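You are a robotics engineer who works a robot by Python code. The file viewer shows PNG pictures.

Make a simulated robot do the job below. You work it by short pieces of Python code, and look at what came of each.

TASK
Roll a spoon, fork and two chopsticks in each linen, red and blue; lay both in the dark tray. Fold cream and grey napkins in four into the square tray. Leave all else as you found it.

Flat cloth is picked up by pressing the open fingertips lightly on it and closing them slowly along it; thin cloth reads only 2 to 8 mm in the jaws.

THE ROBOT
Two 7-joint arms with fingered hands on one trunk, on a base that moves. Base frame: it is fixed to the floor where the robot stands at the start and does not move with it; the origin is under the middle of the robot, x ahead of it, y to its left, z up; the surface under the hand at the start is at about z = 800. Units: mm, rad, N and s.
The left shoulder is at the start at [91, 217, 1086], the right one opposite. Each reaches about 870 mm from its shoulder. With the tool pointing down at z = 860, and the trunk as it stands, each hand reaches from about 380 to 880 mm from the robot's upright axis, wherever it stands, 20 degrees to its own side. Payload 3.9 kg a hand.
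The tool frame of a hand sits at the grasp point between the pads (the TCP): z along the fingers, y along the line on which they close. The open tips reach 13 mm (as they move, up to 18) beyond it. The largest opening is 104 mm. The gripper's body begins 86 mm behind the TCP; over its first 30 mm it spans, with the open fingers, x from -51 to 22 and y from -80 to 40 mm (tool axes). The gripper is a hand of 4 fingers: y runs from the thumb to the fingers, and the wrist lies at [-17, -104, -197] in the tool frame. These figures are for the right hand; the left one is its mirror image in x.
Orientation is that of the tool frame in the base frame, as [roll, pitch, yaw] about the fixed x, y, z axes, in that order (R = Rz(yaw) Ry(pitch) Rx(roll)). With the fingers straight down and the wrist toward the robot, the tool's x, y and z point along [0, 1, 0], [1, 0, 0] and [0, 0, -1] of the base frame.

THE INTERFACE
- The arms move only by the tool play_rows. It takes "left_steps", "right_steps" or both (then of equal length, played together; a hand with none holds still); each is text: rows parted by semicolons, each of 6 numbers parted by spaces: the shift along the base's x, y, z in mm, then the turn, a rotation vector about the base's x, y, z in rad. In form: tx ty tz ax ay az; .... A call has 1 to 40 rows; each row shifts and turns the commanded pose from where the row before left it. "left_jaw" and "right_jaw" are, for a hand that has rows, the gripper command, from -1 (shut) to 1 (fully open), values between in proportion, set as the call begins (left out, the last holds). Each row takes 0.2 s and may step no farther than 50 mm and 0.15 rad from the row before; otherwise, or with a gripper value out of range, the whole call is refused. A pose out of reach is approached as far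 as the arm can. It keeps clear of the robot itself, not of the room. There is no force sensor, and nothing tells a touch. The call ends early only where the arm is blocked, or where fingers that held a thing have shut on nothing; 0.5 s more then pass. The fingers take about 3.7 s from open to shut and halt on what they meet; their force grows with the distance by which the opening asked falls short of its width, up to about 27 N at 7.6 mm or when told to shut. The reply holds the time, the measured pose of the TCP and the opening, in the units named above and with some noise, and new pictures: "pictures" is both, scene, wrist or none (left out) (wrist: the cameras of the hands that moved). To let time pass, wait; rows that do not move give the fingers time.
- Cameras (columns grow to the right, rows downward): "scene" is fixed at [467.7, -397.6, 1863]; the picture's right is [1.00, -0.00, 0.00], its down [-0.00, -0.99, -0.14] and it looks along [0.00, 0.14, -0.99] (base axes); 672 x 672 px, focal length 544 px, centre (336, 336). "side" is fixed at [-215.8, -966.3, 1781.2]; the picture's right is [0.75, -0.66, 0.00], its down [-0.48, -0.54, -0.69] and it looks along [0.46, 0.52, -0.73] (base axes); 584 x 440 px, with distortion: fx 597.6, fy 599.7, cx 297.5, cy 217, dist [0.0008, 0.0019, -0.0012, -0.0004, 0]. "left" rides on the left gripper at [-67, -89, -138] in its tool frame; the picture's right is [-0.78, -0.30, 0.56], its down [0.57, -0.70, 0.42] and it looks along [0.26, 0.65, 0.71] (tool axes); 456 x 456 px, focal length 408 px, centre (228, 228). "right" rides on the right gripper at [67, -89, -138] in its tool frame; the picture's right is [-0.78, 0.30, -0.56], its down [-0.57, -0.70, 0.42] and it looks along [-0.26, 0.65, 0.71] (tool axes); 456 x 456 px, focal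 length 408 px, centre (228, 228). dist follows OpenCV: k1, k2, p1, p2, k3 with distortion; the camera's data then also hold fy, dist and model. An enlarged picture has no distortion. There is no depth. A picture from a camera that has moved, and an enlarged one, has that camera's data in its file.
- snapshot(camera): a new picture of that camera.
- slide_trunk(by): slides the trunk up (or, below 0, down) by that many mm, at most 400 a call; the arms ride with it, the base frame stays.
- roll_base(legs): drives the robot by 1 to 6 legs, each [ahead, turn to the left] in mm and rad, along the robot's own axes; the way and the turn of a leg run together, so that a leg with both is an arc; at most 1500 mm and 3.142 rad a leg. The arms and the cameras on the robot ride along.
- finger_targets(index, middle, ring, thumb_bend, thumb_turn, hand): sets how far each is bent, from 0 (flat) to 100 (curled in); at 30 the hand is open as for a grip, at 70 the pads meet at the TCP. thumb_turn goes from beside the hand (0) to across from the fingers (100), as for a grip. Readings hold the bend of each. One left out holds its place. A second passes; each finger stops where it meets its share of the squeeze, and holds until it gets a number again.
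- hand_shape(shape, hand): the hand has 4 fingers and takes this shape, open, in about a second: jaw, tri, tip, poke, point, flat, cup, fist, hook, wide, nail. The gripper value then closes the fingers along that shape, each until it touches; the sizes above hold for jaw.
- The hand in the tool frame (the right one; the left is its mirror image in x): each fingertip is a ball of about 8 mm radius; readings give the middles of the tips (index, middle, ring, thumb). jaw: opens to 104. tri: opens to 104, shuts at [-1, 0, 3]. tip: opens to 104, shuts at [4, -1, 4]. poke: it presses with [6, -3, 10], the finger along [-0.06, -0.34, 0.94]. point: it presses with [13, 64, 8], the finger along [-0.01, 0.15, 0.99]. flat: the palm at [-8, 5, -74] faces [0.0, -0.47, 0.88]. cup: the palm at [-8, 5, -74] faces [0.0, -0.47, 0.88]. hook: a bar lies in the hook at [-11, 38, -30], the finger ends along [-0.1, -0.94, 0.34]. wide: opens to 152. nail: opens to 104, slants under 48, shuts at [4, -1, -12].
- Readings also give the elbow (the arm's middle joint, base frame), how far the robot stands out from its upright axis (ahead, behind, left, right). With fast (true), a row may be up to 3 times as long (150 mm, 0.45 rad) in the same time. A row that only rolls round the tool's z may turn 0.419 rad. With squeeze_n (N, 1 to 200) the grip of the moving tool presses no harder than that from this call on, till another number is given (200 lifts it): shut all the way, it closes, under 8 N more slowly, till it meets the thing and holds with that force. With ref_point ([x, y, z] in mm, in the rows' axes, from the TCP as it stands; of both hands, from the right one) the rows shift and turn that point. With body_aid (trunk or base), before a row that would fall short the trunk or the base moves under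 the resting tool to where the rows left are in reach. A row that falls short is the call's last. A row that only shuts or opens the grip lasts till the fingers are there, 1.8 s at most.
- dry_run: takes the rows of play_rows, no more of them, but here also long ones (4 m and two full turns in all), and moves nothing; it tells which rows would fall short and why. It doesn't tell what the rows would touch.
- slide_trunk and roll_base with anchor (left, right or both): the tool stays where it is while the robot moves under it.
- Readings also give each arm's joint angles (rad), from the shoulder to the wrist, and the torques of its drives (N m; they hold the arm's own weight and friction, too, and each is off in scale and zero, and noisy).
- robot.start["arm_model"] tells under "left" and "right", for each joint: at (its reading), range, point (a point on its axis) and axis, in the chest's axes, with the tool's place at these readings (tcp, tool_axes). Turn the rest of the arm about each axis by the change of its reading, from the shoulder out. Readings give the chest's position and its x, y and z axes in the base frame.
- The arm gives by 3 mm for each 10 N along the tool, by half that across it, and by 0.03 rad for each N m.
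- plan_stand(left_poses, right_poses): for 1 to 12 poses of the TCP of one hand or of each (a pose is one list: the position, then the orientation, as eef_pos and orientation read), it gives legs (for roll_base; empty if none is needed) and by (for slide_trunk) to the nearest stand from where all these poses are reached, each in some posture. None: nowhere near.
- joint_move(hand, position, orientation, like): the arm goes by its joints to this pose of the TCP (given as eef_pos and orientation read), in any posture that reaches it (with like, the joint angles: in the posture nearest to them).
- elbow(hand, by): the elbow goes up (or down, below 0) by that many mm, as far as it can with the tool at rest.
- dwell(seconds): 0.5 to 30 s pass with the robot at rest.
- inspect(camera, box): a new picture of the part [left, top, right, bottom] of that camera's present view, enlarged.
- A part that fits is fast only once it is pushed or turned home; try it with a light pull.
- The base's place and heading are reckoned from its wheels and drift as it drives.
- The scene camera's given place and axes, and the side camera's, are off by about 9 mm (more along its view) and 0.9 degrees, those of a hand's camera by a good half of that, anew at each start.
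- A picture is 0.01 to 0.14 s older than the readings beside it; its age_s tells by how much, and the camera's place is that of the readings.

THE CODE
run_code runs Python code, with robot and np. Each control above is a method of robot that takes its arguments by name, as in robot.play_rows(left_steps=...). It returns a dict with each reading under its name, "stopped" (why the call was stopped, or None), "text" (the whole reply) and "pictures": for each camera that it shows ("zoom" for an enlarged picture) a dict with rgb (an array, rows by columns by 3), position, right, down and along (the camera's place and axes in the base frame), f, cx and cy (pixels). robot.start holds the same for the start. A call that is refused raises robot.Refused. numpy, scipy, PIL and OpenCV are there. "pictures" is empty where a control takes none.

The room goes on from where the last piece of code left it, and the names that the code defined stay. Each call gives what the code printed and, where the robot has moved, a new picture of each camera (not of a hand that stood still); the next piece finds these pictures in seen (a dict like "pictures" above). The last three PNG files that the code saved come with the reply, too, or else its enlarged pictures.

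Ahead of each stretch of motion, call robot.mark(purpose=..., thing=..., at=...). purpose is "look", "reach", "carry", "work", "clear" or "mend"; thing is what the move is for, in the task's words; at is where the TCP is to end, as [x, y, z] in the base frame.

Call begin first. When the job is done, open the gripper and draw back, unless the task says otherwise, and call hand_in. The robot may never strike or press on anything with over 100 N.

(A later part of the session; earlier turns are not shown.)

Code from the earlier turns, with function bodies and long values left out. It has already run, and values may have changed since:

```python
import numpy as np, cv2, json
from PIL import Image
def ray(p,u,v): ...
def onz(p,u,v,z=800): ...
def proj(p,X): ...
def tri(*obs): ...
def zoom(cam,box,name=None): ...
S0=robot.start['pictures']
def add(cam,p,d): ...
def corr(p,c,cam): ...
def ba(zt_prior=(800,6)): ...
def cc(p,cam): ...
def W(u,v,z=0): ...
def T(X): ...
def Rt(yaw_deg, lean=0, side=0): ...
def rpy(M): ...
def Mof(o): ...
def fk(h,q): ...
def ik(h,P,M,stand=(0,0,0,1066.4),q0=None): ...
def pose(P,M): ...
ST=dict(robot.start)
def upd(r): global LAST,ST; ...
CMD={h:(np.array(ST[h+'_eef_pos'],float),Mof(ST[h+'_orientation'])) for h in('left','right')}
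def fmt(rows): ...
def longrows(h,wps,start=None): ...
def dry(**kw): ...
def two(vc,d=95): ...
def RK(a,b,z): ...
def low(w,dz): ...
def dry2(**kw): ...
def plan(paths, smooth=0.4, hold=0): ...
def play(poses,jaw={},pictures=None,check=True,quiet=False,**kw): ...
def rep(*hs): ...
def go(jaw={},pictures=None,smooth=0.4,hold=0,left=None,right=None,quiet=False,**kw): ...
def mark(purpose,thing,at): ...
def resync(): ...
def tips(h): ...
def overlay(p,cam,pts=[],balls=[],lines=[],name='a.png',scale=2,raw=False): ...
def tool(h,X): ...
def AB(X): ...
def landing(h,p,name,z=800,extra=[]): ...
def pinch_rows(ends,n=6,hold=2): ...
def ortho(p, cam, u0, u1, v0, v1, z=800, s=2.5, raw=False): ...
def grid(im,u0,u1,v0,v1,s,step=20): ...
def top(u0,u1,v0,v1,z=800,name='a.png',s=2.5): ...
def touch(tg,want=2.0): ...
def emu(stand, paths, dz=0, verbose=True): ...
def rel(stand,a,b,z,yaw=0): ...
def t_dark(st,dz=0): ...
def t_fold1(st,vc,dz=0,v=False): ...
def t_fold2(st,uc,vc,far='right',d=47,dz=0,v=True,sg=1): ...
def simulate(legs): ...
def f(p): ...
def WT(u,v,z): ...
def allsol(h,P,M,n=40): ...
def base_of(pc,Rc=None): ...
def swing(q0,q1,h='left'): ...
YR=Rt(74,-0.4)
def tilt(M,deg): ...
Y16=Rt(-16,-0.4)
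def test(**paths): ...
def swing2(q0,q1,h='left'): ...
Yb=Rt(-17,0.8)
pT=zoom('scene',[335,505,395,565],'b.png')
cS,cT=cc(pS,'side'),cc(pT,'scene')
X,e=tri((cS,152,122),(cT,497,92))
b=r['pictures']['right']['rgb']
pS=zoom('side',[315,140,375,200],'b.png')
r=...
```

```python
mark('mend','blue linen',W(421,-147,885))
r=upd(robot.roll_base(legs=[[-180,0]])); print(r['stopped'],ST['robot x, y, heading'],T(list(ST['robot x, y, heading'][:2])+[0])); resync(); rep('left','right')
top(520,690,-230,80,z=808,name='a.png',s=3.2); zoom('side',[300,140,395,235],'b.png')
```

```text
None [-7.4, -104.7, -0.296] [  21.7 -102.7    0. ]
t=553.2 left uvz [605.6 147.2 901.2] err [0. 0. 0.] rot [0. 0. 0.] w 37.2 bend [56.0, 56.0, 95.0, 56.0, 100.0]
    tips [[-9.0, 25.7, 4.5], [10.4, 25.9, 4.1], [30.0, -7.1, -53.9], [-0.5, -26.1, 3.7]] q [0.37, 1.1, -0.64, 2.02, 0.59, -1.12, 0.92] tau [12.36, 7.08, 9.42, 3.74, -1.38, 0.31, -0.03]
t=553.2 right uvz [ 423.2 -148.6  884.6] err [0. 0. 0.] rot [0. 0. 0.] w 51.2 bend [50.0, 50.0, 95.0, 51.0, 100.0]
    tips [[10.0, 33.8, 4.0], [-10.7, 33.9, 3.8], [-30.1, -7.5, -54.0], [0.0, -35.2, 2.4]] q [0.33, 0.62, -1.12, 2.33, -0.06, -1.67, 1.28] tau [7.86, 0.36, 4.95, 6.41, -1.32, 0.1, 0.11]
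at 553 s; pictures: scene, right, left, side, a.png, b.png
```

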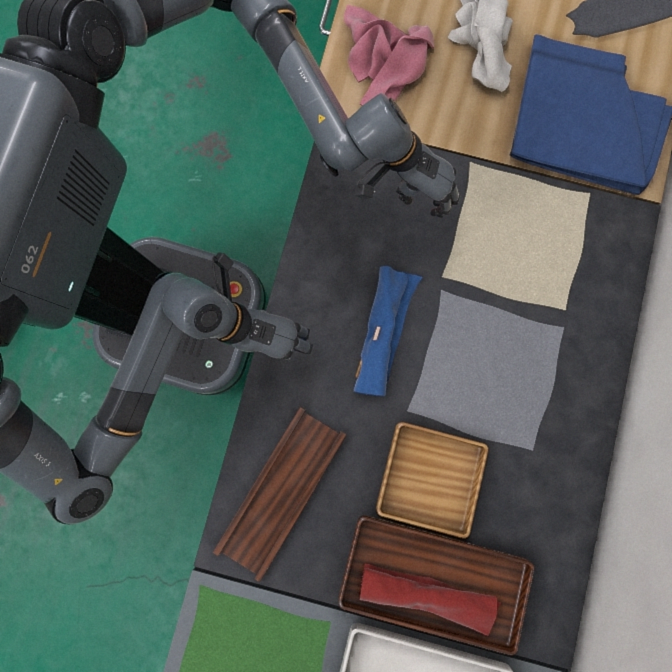

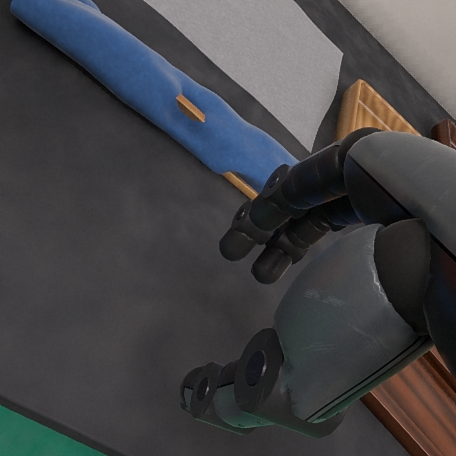

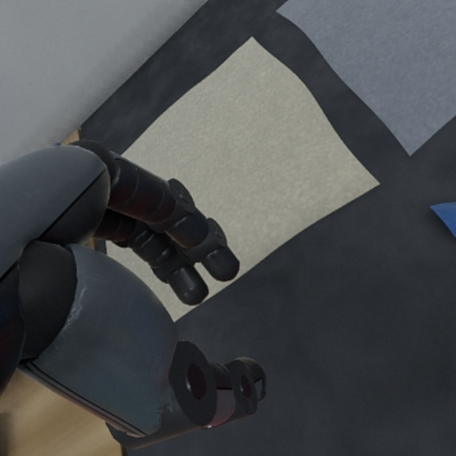

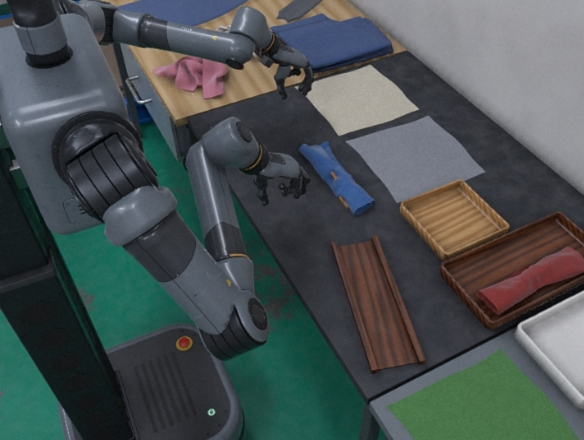

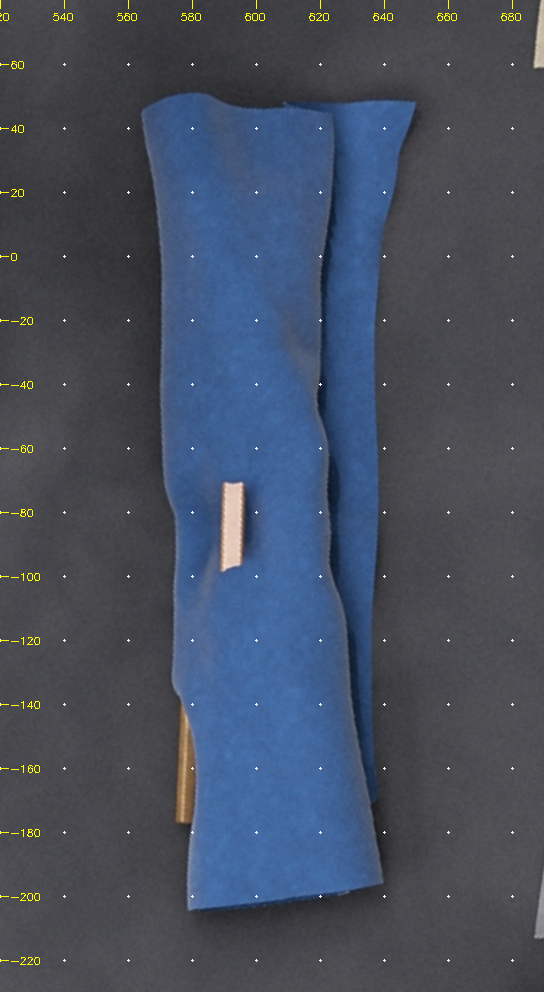

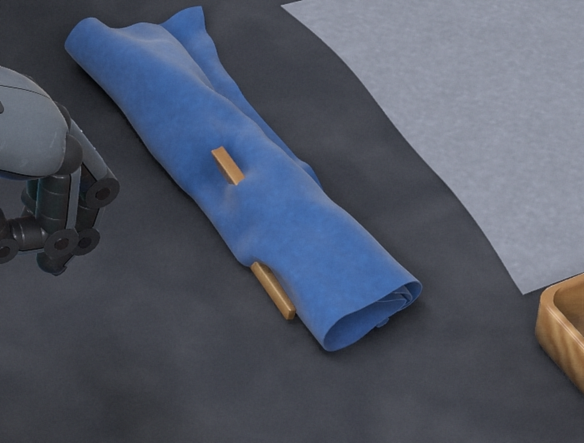

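```python
YR2=Rt(64.5,-0.4)
mark('mend','blue linen',W(634,-70,842))
r=go(right=[(W(600,-85,885),Rt(55),200),(W(635,-70,860),YR2,150),(W(635,-70,842),YR2,80)],jaw={'right':36},pictures='wrist')
landing('right',r['pictures']['right'],'a.png',z=802)
im,_,_=ortho(r['pictures']['right'],'right',540,680,-150,70,802,3.2); Image.fromarray(grid(im,540,680,-150,70,3.2)).save('b.png')
```

```text
t=556.3 right uvz [634.4 -70.  842. ] err [-0.6  0.   0. ] rot [-0.1 -0.1  0.2] w 36.0 bend [56.0, 56.0, 95.0, 56.0, 100.0]
    tips [[9.0, 25.7, 4.2], [-11.5, 27.0, 3.7], [-30.1, -7.5, -54.0], [-0.2, -27.1, 3.1]] q [1.0, 0.42, -1.02, 1.25, 1.42, -0.99, -0.64] tau [18.05, 3.16, 7.22, 3.91, -0.5, 0.53, 0.09]
right tips uvz [[629.6317616833851, -43.178838928894294, 837.5613354233471], [650.0720208076954, -45.204945554181855, 838.0911456478733], [630.1756055115062, -96.75983290371225, 839.1333782221077]]
at 556 s; pictures: scene, right, side, a.png, b.png
```

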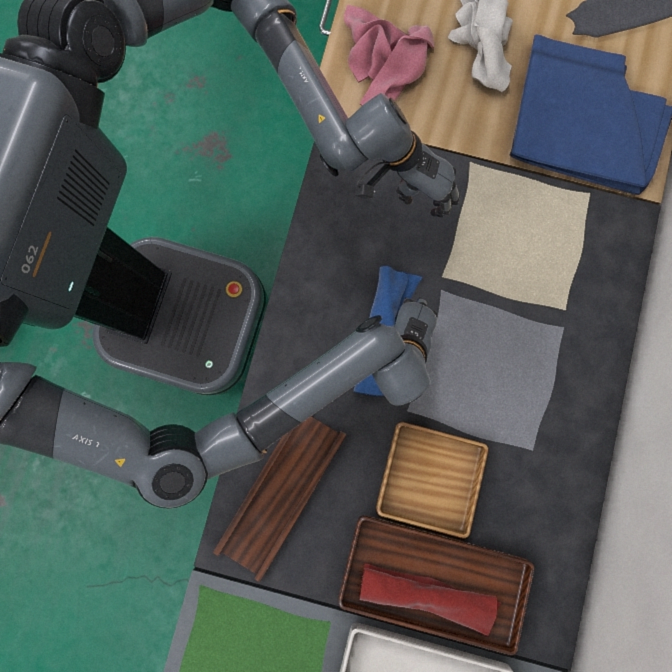

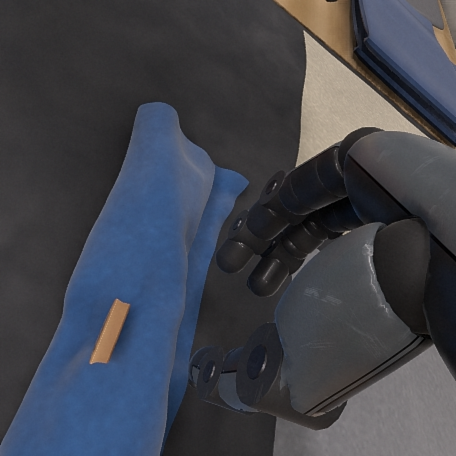

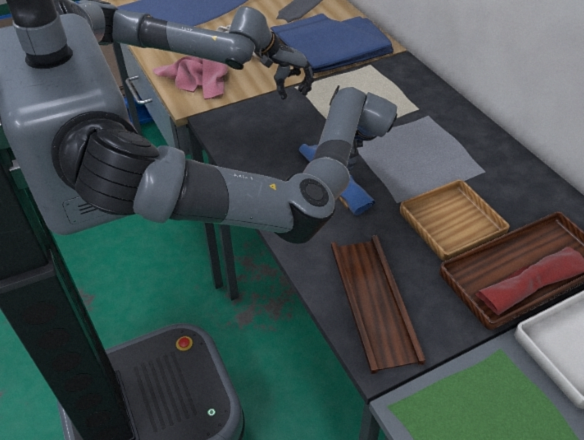

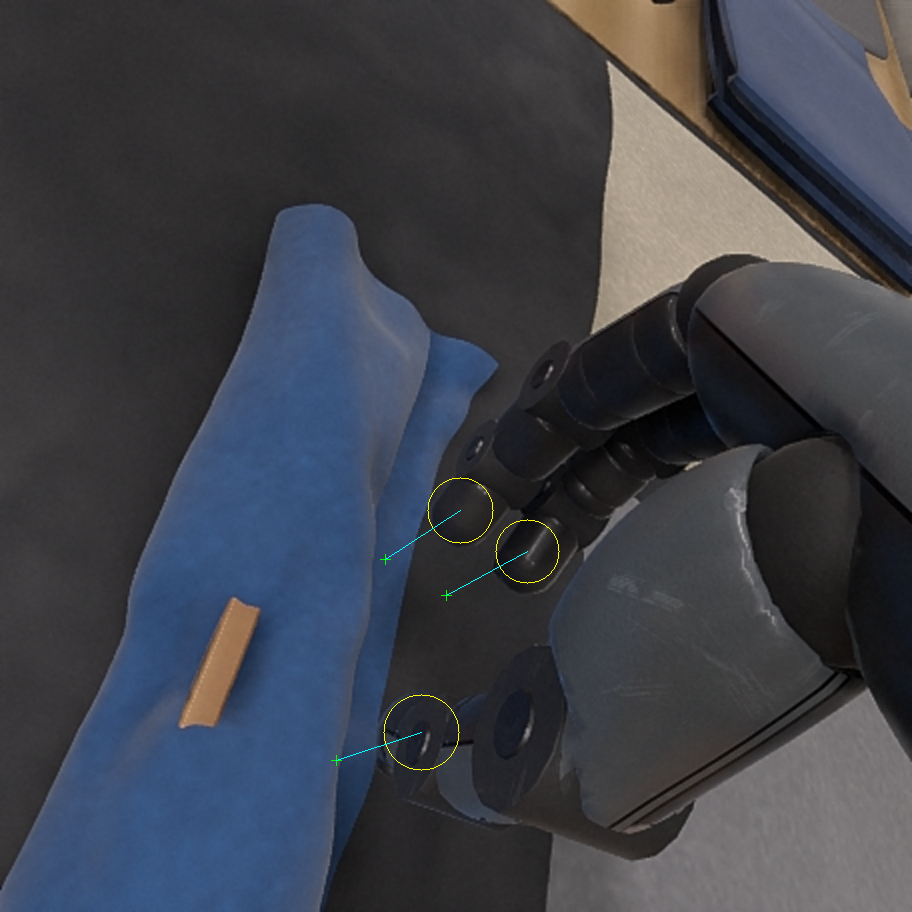

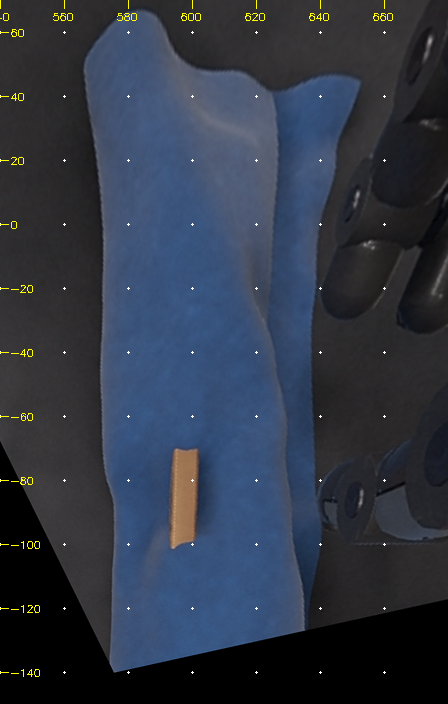

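```python
mark('mend','blue linen',W(635.5,-63,811))
touch({'right':(635.5,-63,811,YR2)})
r=play(pinch_rows({'right':[0,0,0]},n=5,hold=2),jaw={'right':0},squeeze_n=20,check=False)
mark('mend','blue linen',W(636,-68,862))
r=go(right=[(W(641,-64,826),YR2,45),(W(645,-66,846),YR,60),(W(636,-68,866),YR,60)],pictures='wrist')
top(500,700,-230,80,z=812,name='a.png',s=3); zoom('side',[295,130,400,235],'b.png')
```

```text
give {'right': 1.0} {'right': 811.0}
give {'right': 2.4} {'right': 809.5}
t=561.9 right uvz [635.2 -63.1 812. ] err [-0.3 -0.1  2.5] rot [-0.1 -0.3  0.1] w 0.0 bend [69.0, 73.0, 100.0, 70.0, 100.0]
    tips [[7.5, 3.9, 4.5], [-10.9, -1.5, 2.1], [-29.4, -5.1, -63.3], [-1.6, -6.9, 2.1]] q [0.99, 0.35, -1.04, 1.14, 1.41, -0.95, -0.69] tau [16.27, 1.83, 5.95, 3.03, -0.44, 0.35, 0.07]
t=564.0 right uvz [635.7 -68.4 866.3] err [-0.3 -0.4  0.3] rot [ 0.1 -0.1  0.1] w 0.0 bend [69.0, 73.0, 100.0, 70.0, 100.0]
    tips [[7.5, 3.9, 4.5], [-10.9, -1.5, 2.1], [-29.4, -5.1, -63.3], [-1.9, -6.3, 2.6]] q [1.07, 0.4, -0.99, 1.18, 1.54, -1.1, -0.83] tau [19.2, 3.26, 7.5, 3.49, -0.17, 0.28, 0.15]
at 564 s; pictures: scene, right, side, a.png, b.png
```

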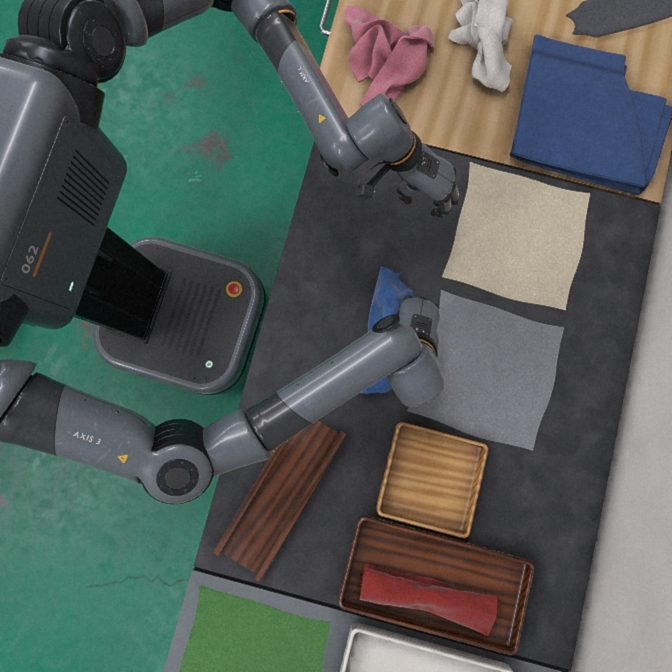

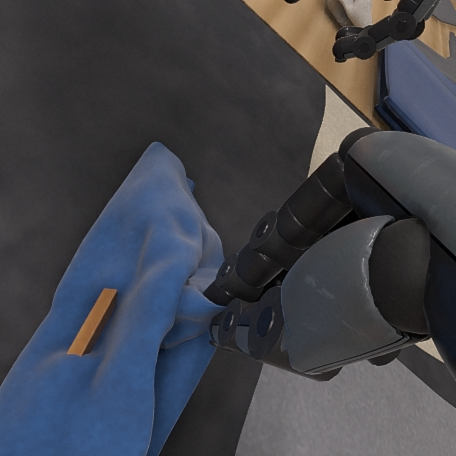

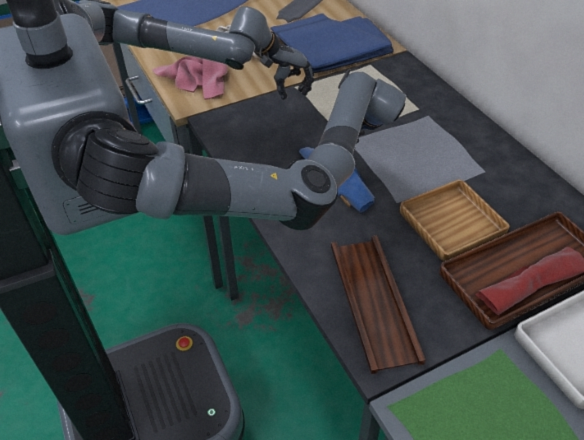

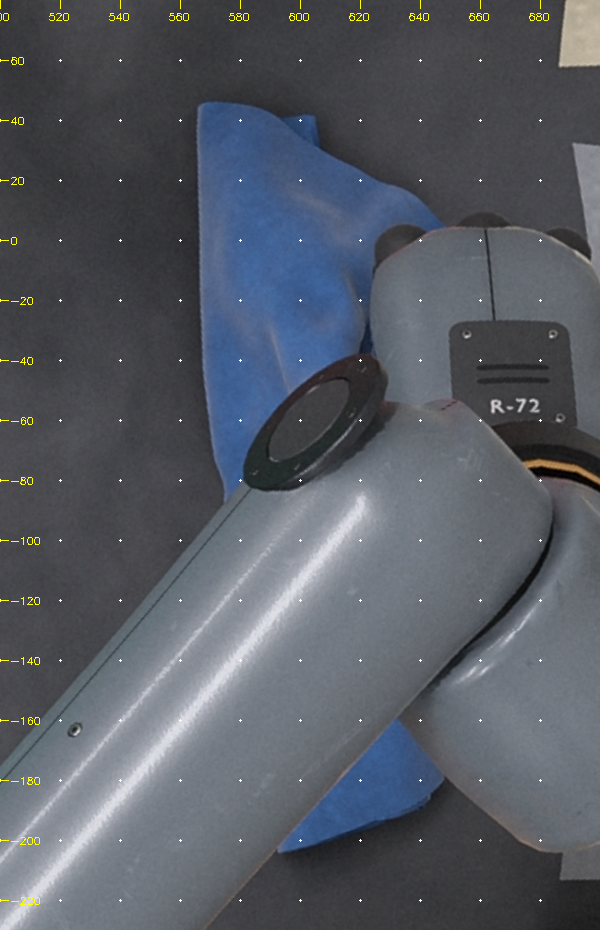

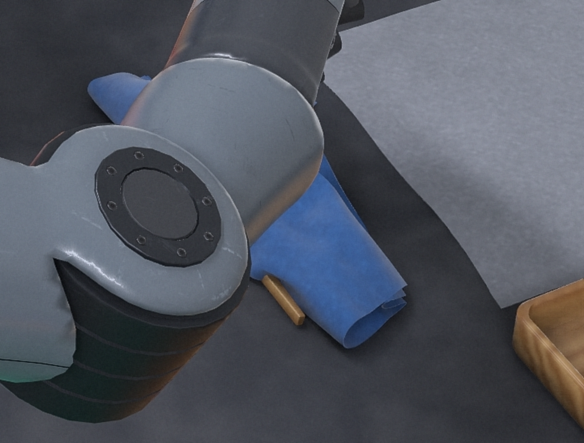

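```python
mark('mend','blue linen',W(575,-78,905))
r=go(right=[(W(622,-74,888),YR,60),(W(598,-78,903),YR,60),(W(570,-78,906),YR,60)],pictures='wrist',squeeze_n=14)
top(480,700,-230,80,z=812,name='a.png',s=3); zoom('side',[295,130,400,235],'b.png')
```

```text
t=566.3 right uvz [569.6 -78.1 906.5] err [-0.4 -0.1  0.5] rot [ 0.2 -0.  -0. ] w 0.0 bend [69.0, 72.0, 100.0, 70.0, 100.0]
    tips [[6.4, 2.4, 4.0], [-10.9, -1.5, 2.1], [-29.4, -5.1, -63.3], [-1.9, -6.3, 2.6]] q [0.97, 0.61, -0.98, 1.64, 1.47, -1.11, -0.58] tau [17.57, 2.19, 9.05, 3.13, -0.3, 0.39, 0.15]
at 567 s; pictures: scene, right, side, a.png, b.png
```

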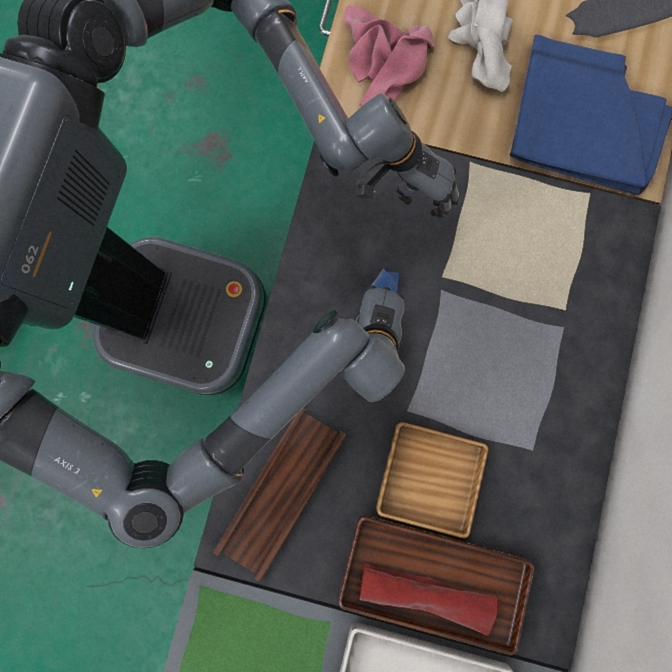

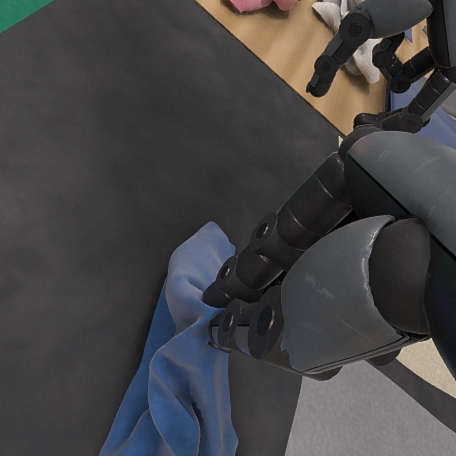

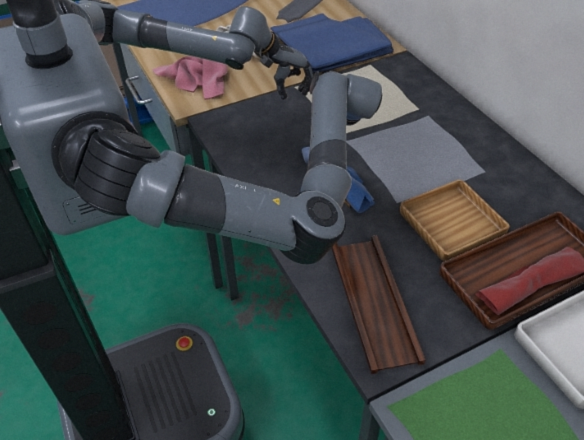

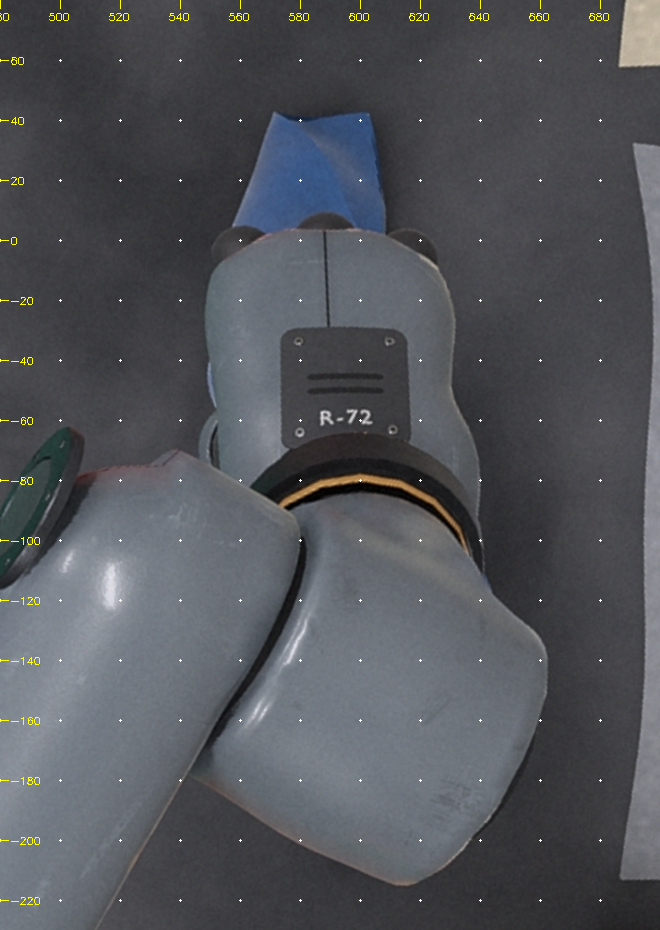

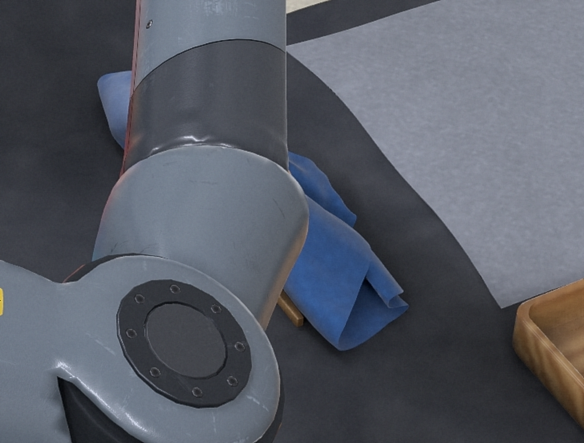

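```python
mark('mend','blue linen',W(478,-82,868))
r=go(right=[(W(525,-80,897),tilt(YR,28),80),(W(478,-82,868),tilt(YR,62),80)],pictures='wrist')
top(400,700,-240,90,z=808,name='a.png',s=3); zoom('side',[270,130,400,240],'b.png')
```

```text
t=569.7 right uvz [477.8 -82.1 868.6] err [-0.2 -0.1  0.6] rot [ 0.1 -0.1  0. ] w 0.0 bend [69.0, 72.0, 100.0, 70.0, 100.0]
    tips [[6.4, 2.4, 4.0], [-10.9, -1.5, 2.1], [-29.4, -5.1, -63.3], [-1.9, -6.3, 2.6]] q [0.17, 0.66, -1.15, 2.06, -0.55, -0.58, -0.18] tau [6.95, -0.4, 3.78, 6.77, -0.9, 0.28, 0.06]
at 571 s; pictures: scene, right, side, a.png, b.png
```

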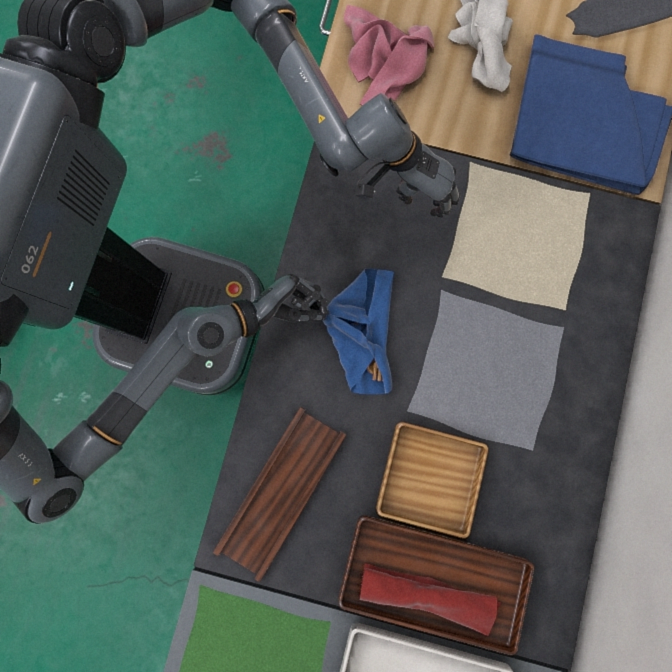

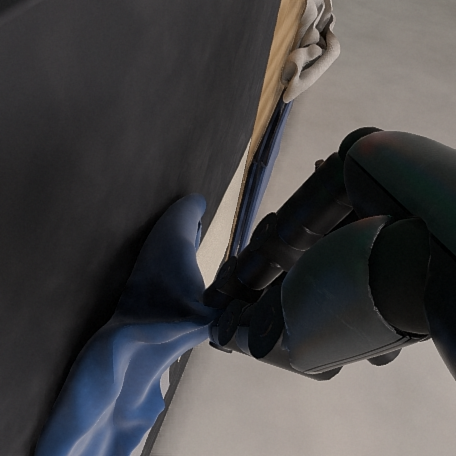

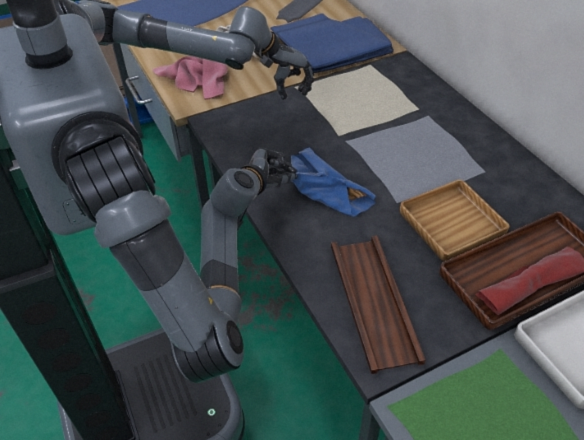

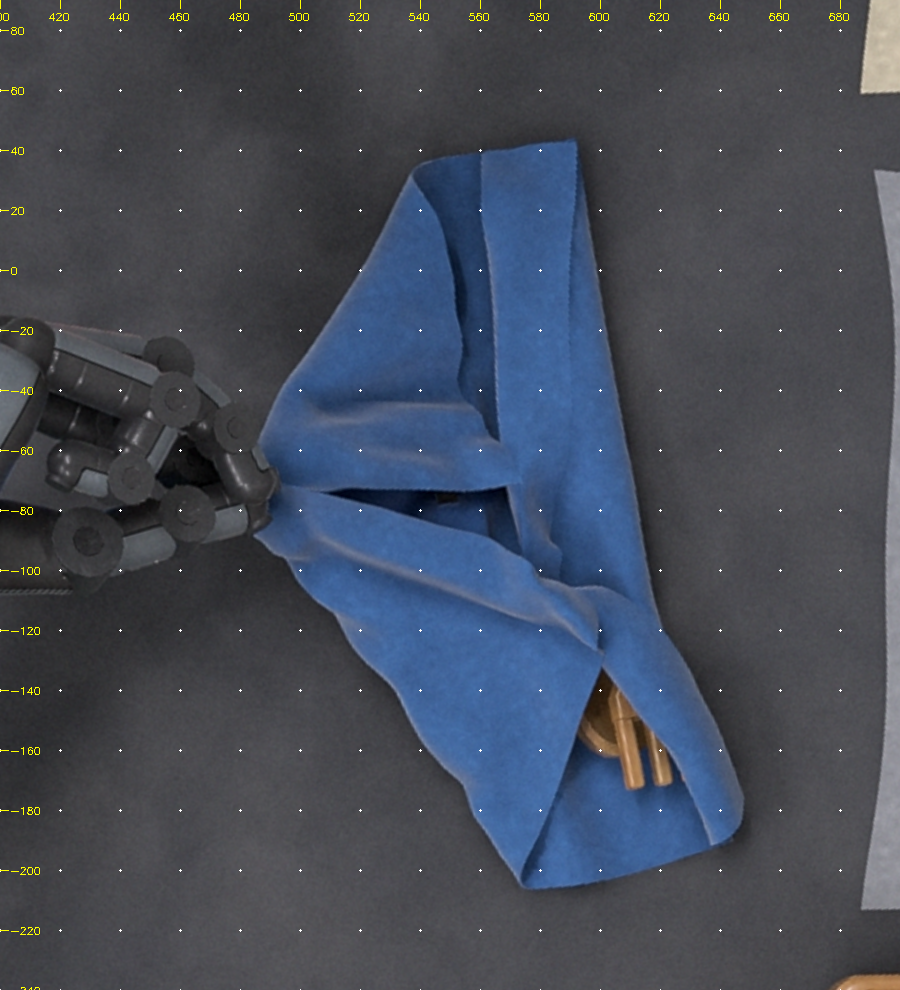

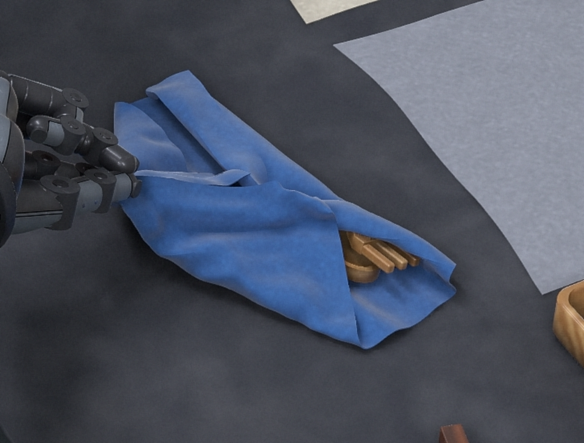

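```python
pS=zoom('side',[285,145,360,205]); cS=cc(pS,'side')
im=cv2.resize(np.ascontiguousarray(pS['rgb']),None,fx=2,fy=2,interpolation=cv2.INTER_CUBIC)
im=np.clip((im.astype(float)-20)*1.5,0,255).astype(np.uint8)
cam=cc(S0['scene'],'scene')
def lift(u,v,z,z0=808):
    o,d=ray(cam,*proj(cam,W(u,v,z0))); return o+d*(z-o[2])/d[2]
for (u,v) in [(572,-72),(540,-73),(515,-73),(558,-45),(530,-45),(553,-25),(601,-128),(565,-91),(548,-76),(560,-106)]:
    for z,c in ((810,(255,0,0)),(820,(0,255,0)),(830,(255,255,0)),(840,(255,0,255)),(850,(0,255,255))):
        cv2.circle(im,tuple(int(round(x)) for x in proj(cS,lift(u,v,z))*2),2,c,-1)
    cv2.putText(im,'%d,%d'%(u,v),tuple(int(round(x)) for x in proj(cS,lift(u,v,852))*2),0,0.4,(255,255,255))
Image.fromarray(im).save('a.png')
top(480,640,-150,50,z=808,name='b.png',s=5)
```

```text
at 576 s; pictures: a.png, b.png
```

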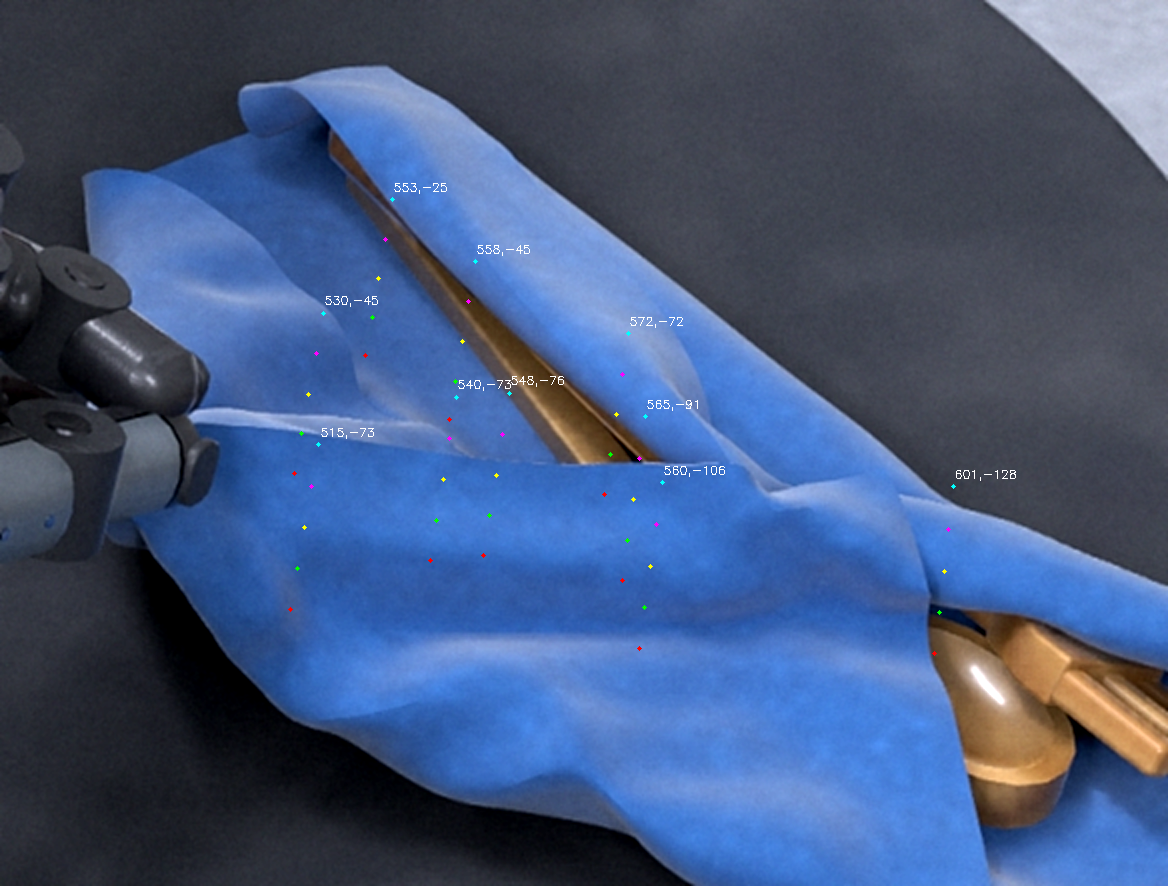

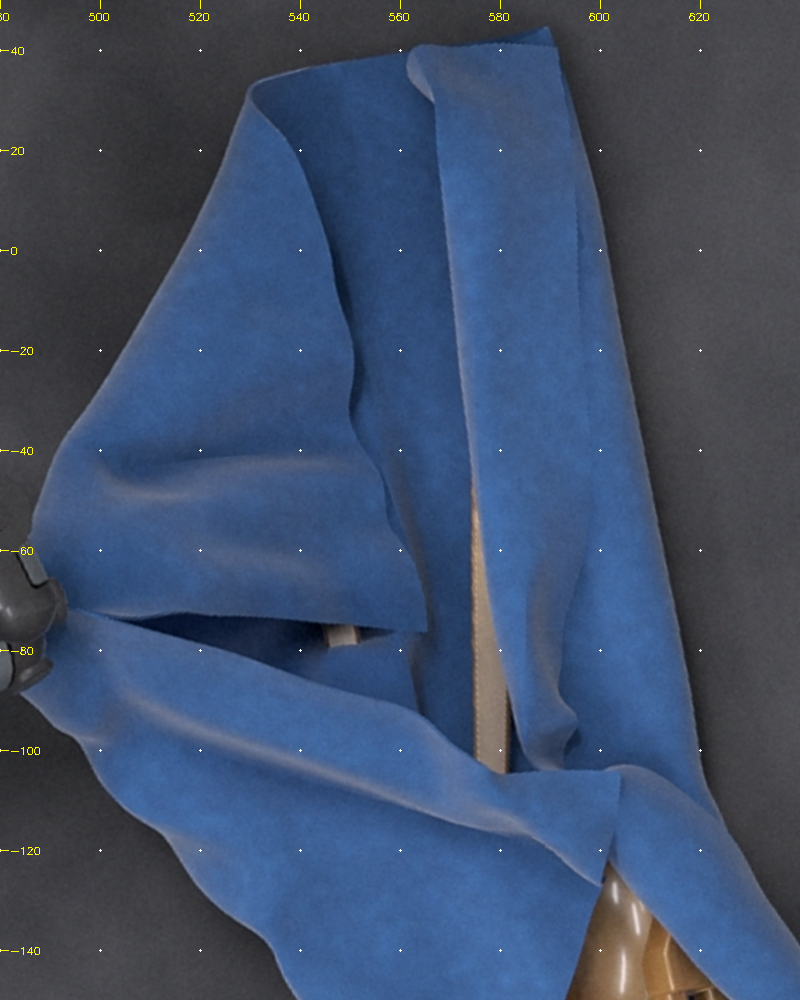

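```python
def tri2(u,v,x,y,z0=808):
    X,e=tri((cam,*proj(cam,W(u,v,z0))),(cS,x/2,y/2)); return T(X).round(1),e
print('corner',tri2(604,-104,888,477)); print('kink',tri2(580,-104,775,490)); print('edge',tri2(563,-92,725,463)); print('ridge end',tri2(600,-127,930,598))
print('L side',tri2(550,-30,358,385),tri2(531,32,88,175),'L edge',tri2(540,-73,440,428))
YL1=Rt(-112,0)
dry2(left=[(W(600,20,900),Rt(-70)),(W(590,-112,870),YL1),(W(590,-112,832),YL1),(W(560,-150,880),Rt(-122)),(W(510,-190,860),Rt(-130)),(W(478,-200,830),Rt(-130))],
     right=[CMD['right'],CMD['right'],CMD['right'],(W(470,-78,862),tilt(YR,75)),(W(462,-74,852),tilt(YR,88)),(W(455,-70,848),tilt(YR,95))])
```

```text
corner (array([ 603.3, -107.1,  829.1]), [0.2, 0.2])
kink (array([ 580.5, -108.8,  837.5]), [1.3, 1.3])
edge (array([ 568.8, -101.5,  843.3]), [7.2, 7.2])
ridge end (array([ 599.4, -128.7,  822.8]), [0.1, 0.1])
L side (array([549.8, -29.9, 808.2]), [0.3, 0.3]) (array([530.8,  30.7, 814. ]), [0.5, 0.5]) L edge (array([539.9, -78.3, 842. ]), [0.8, 0.8])
every row is in reach
at 580 s; pictures: scene, side
```

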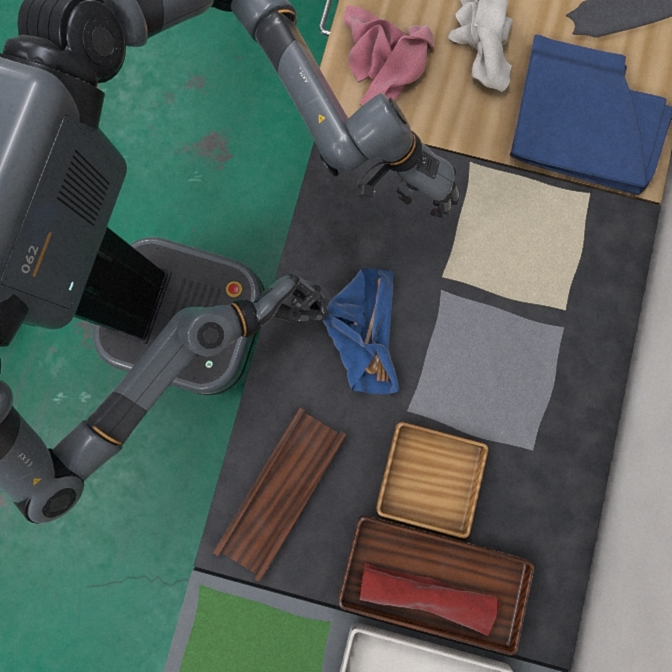

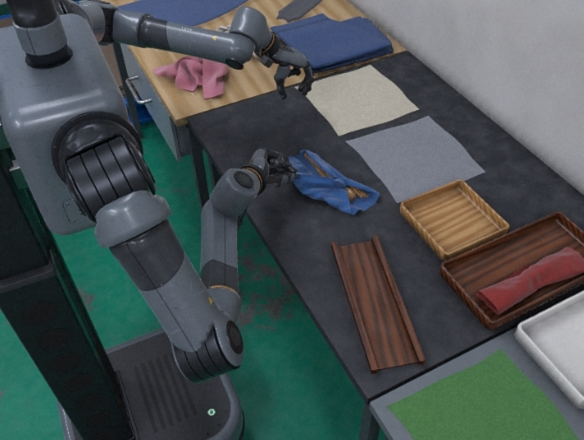

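```python
top(460,680,-230,60,z=808,name='b.png',s=3.4); pS=zoom('side',[285,145,385,222],'a.png'); cS=cc(pS,'side')
```

```text
at 585 s; pictures: b.png, a.png
```

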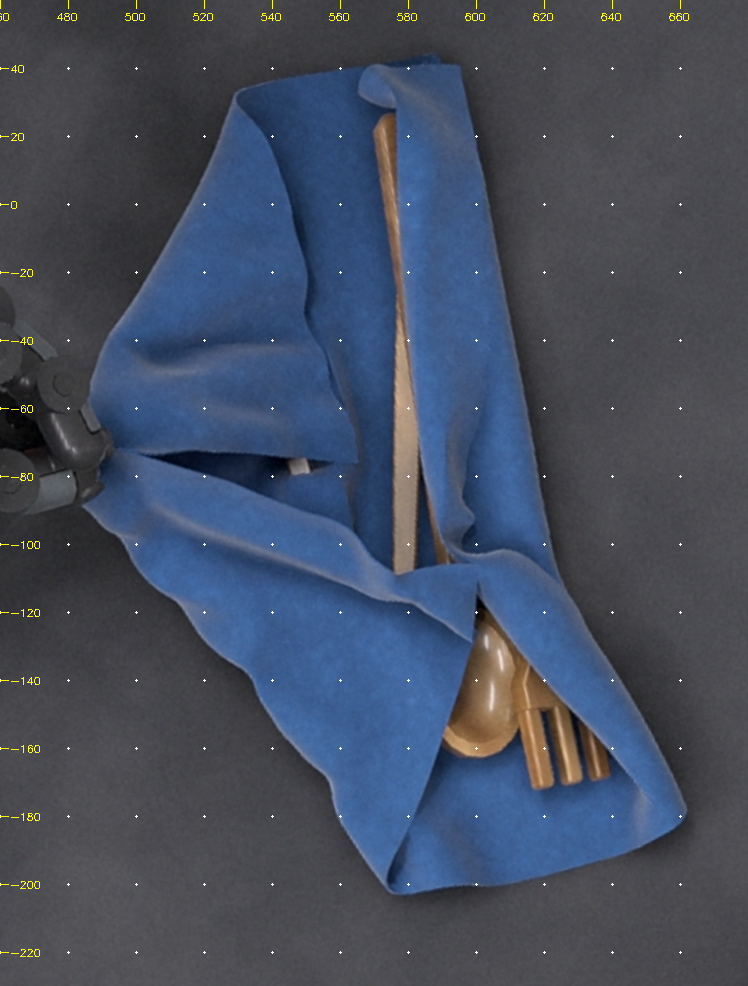

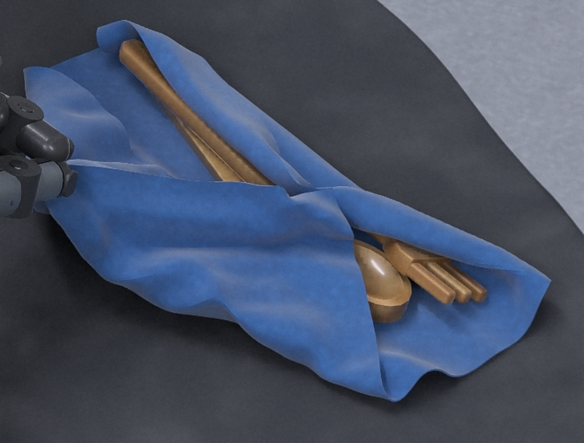

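```python
mark('mend','blue linen',W(580,-118,868))
r=go(left=[(W(595,-30,905),Rt(-75),200),(W(580,-116,885),YL1,150),(W(580,-118,868),YL1,80)],jaw={'left':26},pictures='wrist')
landing('left',r['pictures']['left'],'a.png',z=828)
im,_,_=ortho(r['pictures']['left'],'left',520,660,-200,-40,830,4); Image.fromarray(grid(im,520,660,-200,-40,4)).save('b.png')
```

```text
t=589.0 left uvz [ 579.2 -118.4  868.6] err [-0.8 -0.4  0.6] rot [-0.2  0.  -0. ] w 27.2 bend [60.0, 60.0, 95.0, 59.0, 100.0]
    tips [[-9.2, 20.5, 3.7], [11.5, 20.7, 3.9], [30.0, -7.1, -53.9], [0.1, -22.1, 2.7]] q [0.9, 0.62, -0.95, 1.55, 1.52, -1.13, -0.79] tau [17.65, 2.64, 8.76, 4.03, -0.5, 0.44, 0.01]
left tips uvz [[567.8897252502292, -137.88234972900162, 864.9736731183767], [588.4552826671569, -140.24627348853107, 864.7743929382636], [581.5931793163838, -96.48490985985865, 865.8206199511121]]
at 589 s; pictures: scene, left, side, a.png, b.png
```

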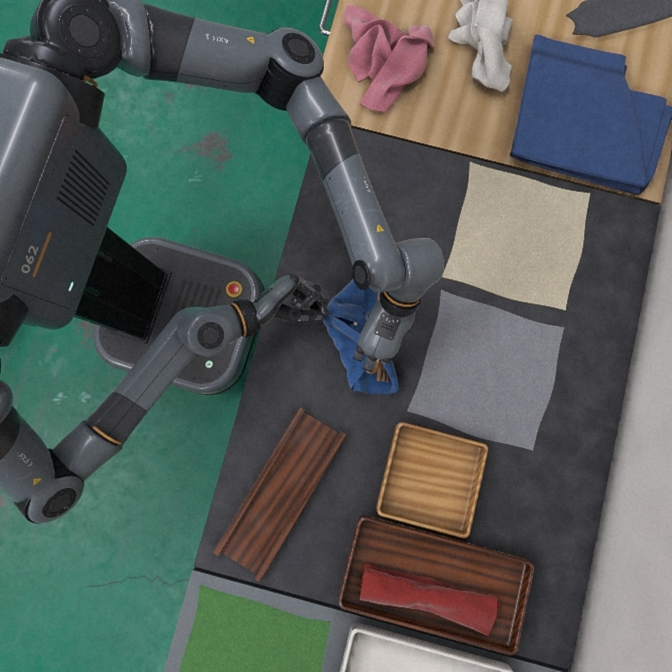

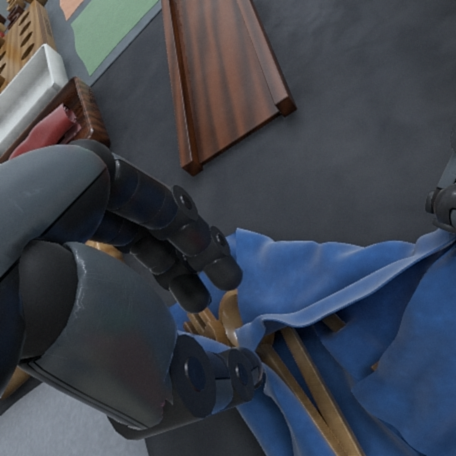

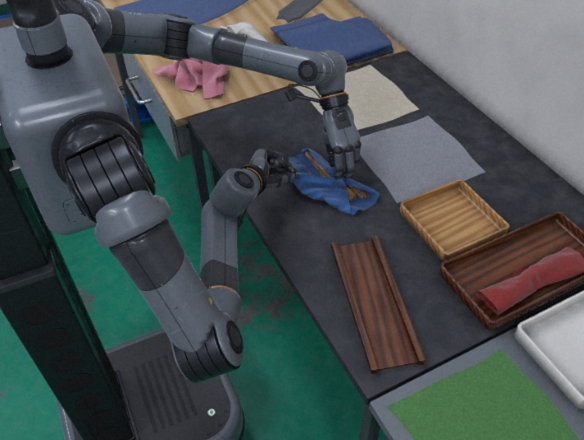

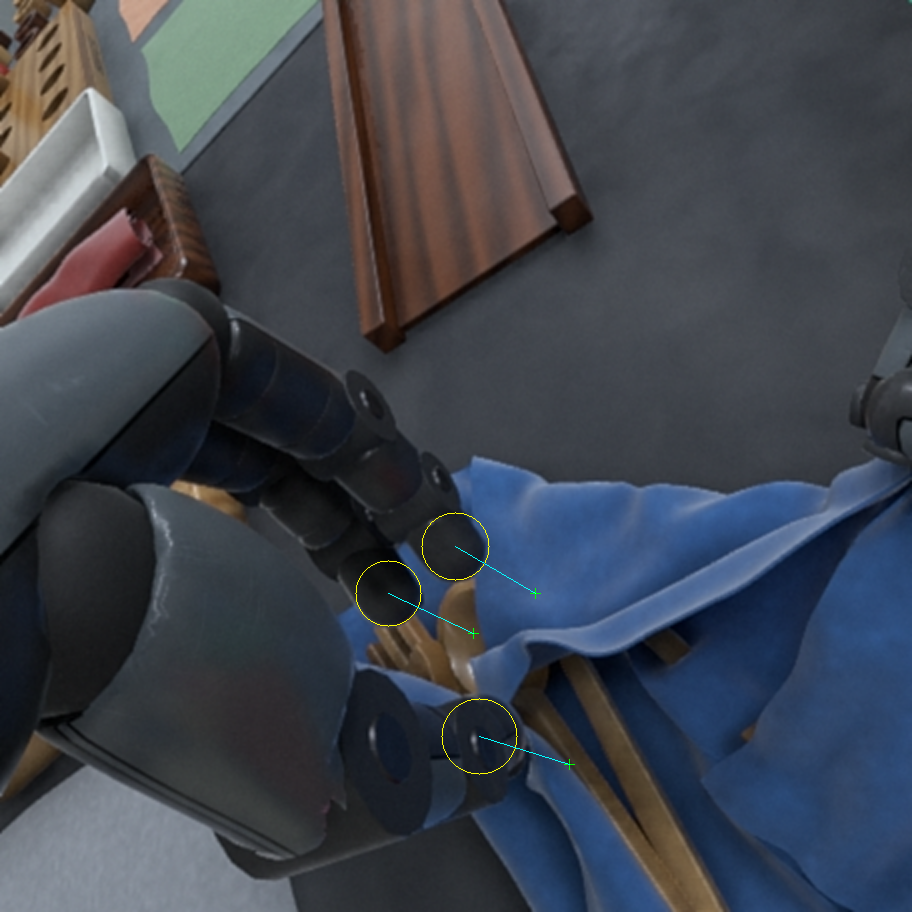

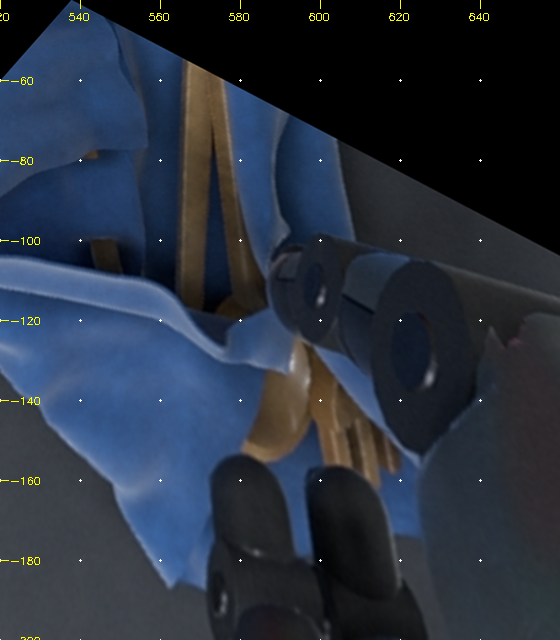

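```python
mark('mend','blue linen',W(573,-120,830))
r=go(left=[(W(573,-120,848),YL1,80),(W(573,-120,830),YL1,40)],quiet=True)
r=play(pinch_rows({'left':[0,0,0]},n=3,hold=1),jaw={'left':0},squeeze_n=16,check=False)
mark('mend','blue linen',W(490,-178,846))
r=go(left=[(W(572,-125,848),YL1,60),(W(560,-142,870),Rt(-118),70),(W(528,-166,872),Rt(-128),70),(W(492,-178,848),Rt(-136),70)],
     right=[CMD['right']+(60,),(W(476,-81,867),tilt(YR,68),70),(W(468,-78,860),tilt(YR,80),70),(W(460,-74,850),tilt(YR,92),70)],pictures='wrist')
top(400,680,-240,60,z=808,name='b.png',s=3.2); pS=zoom('side',[270,140,390,240],'a.png')
```

```text
t=594.3 left uvz [ 572.  -120.1  830.9] err [-1.  -0.1  0.9] rot [-0.2  0.   0.1] w 0.0 bend [70.0, 72.0, 100.0, 70.0, 100.0]
    tips [[-6.4, 2.0, 4.4], [11.6, -0.4, 4.5], [29.4, -6.4, -62.5], [0.7, -9.7, 4.0]] q [0.87, 0.6, -1.0, 1.51, 1.51, -1.07, -0.83] tau [17.33, 2.65, 8.69, 4.19, -0.48, 0.38, 0.01]
t=597.5 left uvz [ 491.1 -178.3  848.8] err [-0.9 -0.3  0.8] rot [-0.2  0.1 -0. ] w 0.0 bend [70.0, 72.0, 100.0, 70.0, 100.0]
    tips [[-6.4, 2.0, 4.4], [11.6, -0.4, 4.5], [30.1, -4.9, -64.3], [0.7, -9.7, 4.0]] q [0.92, 0.51, -1.05, 1.61, 1.57, -1.23, -1.01] tau [16.59, 0.77, 9.23, 4.44, -0.2, 0.65, 0.02]
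t=597.5 right uvz [459.9 -75.  850.5] err [-0.1 -1.   0.5] rot [-0.   0.3  0.1] w 0.0 bend [69.0, 72.0, 100.0, 70.0, 100.0]
    tips [[6.4, 2.4, 4.0], [-10.9, -1.5, 2.1], [-29.4, -5.1, -63.3], [-1.9, -6.3, 2.6]] q [0.05, 0.59, -1.06, 1.71, -2.0, -0.52, 0.81] tau [6.12, -1.16, 2.37, 7.17, 0.12, -0.51, 0.06]
at 599 s; pictures: scene, right, left, side, b.png, a.png
```

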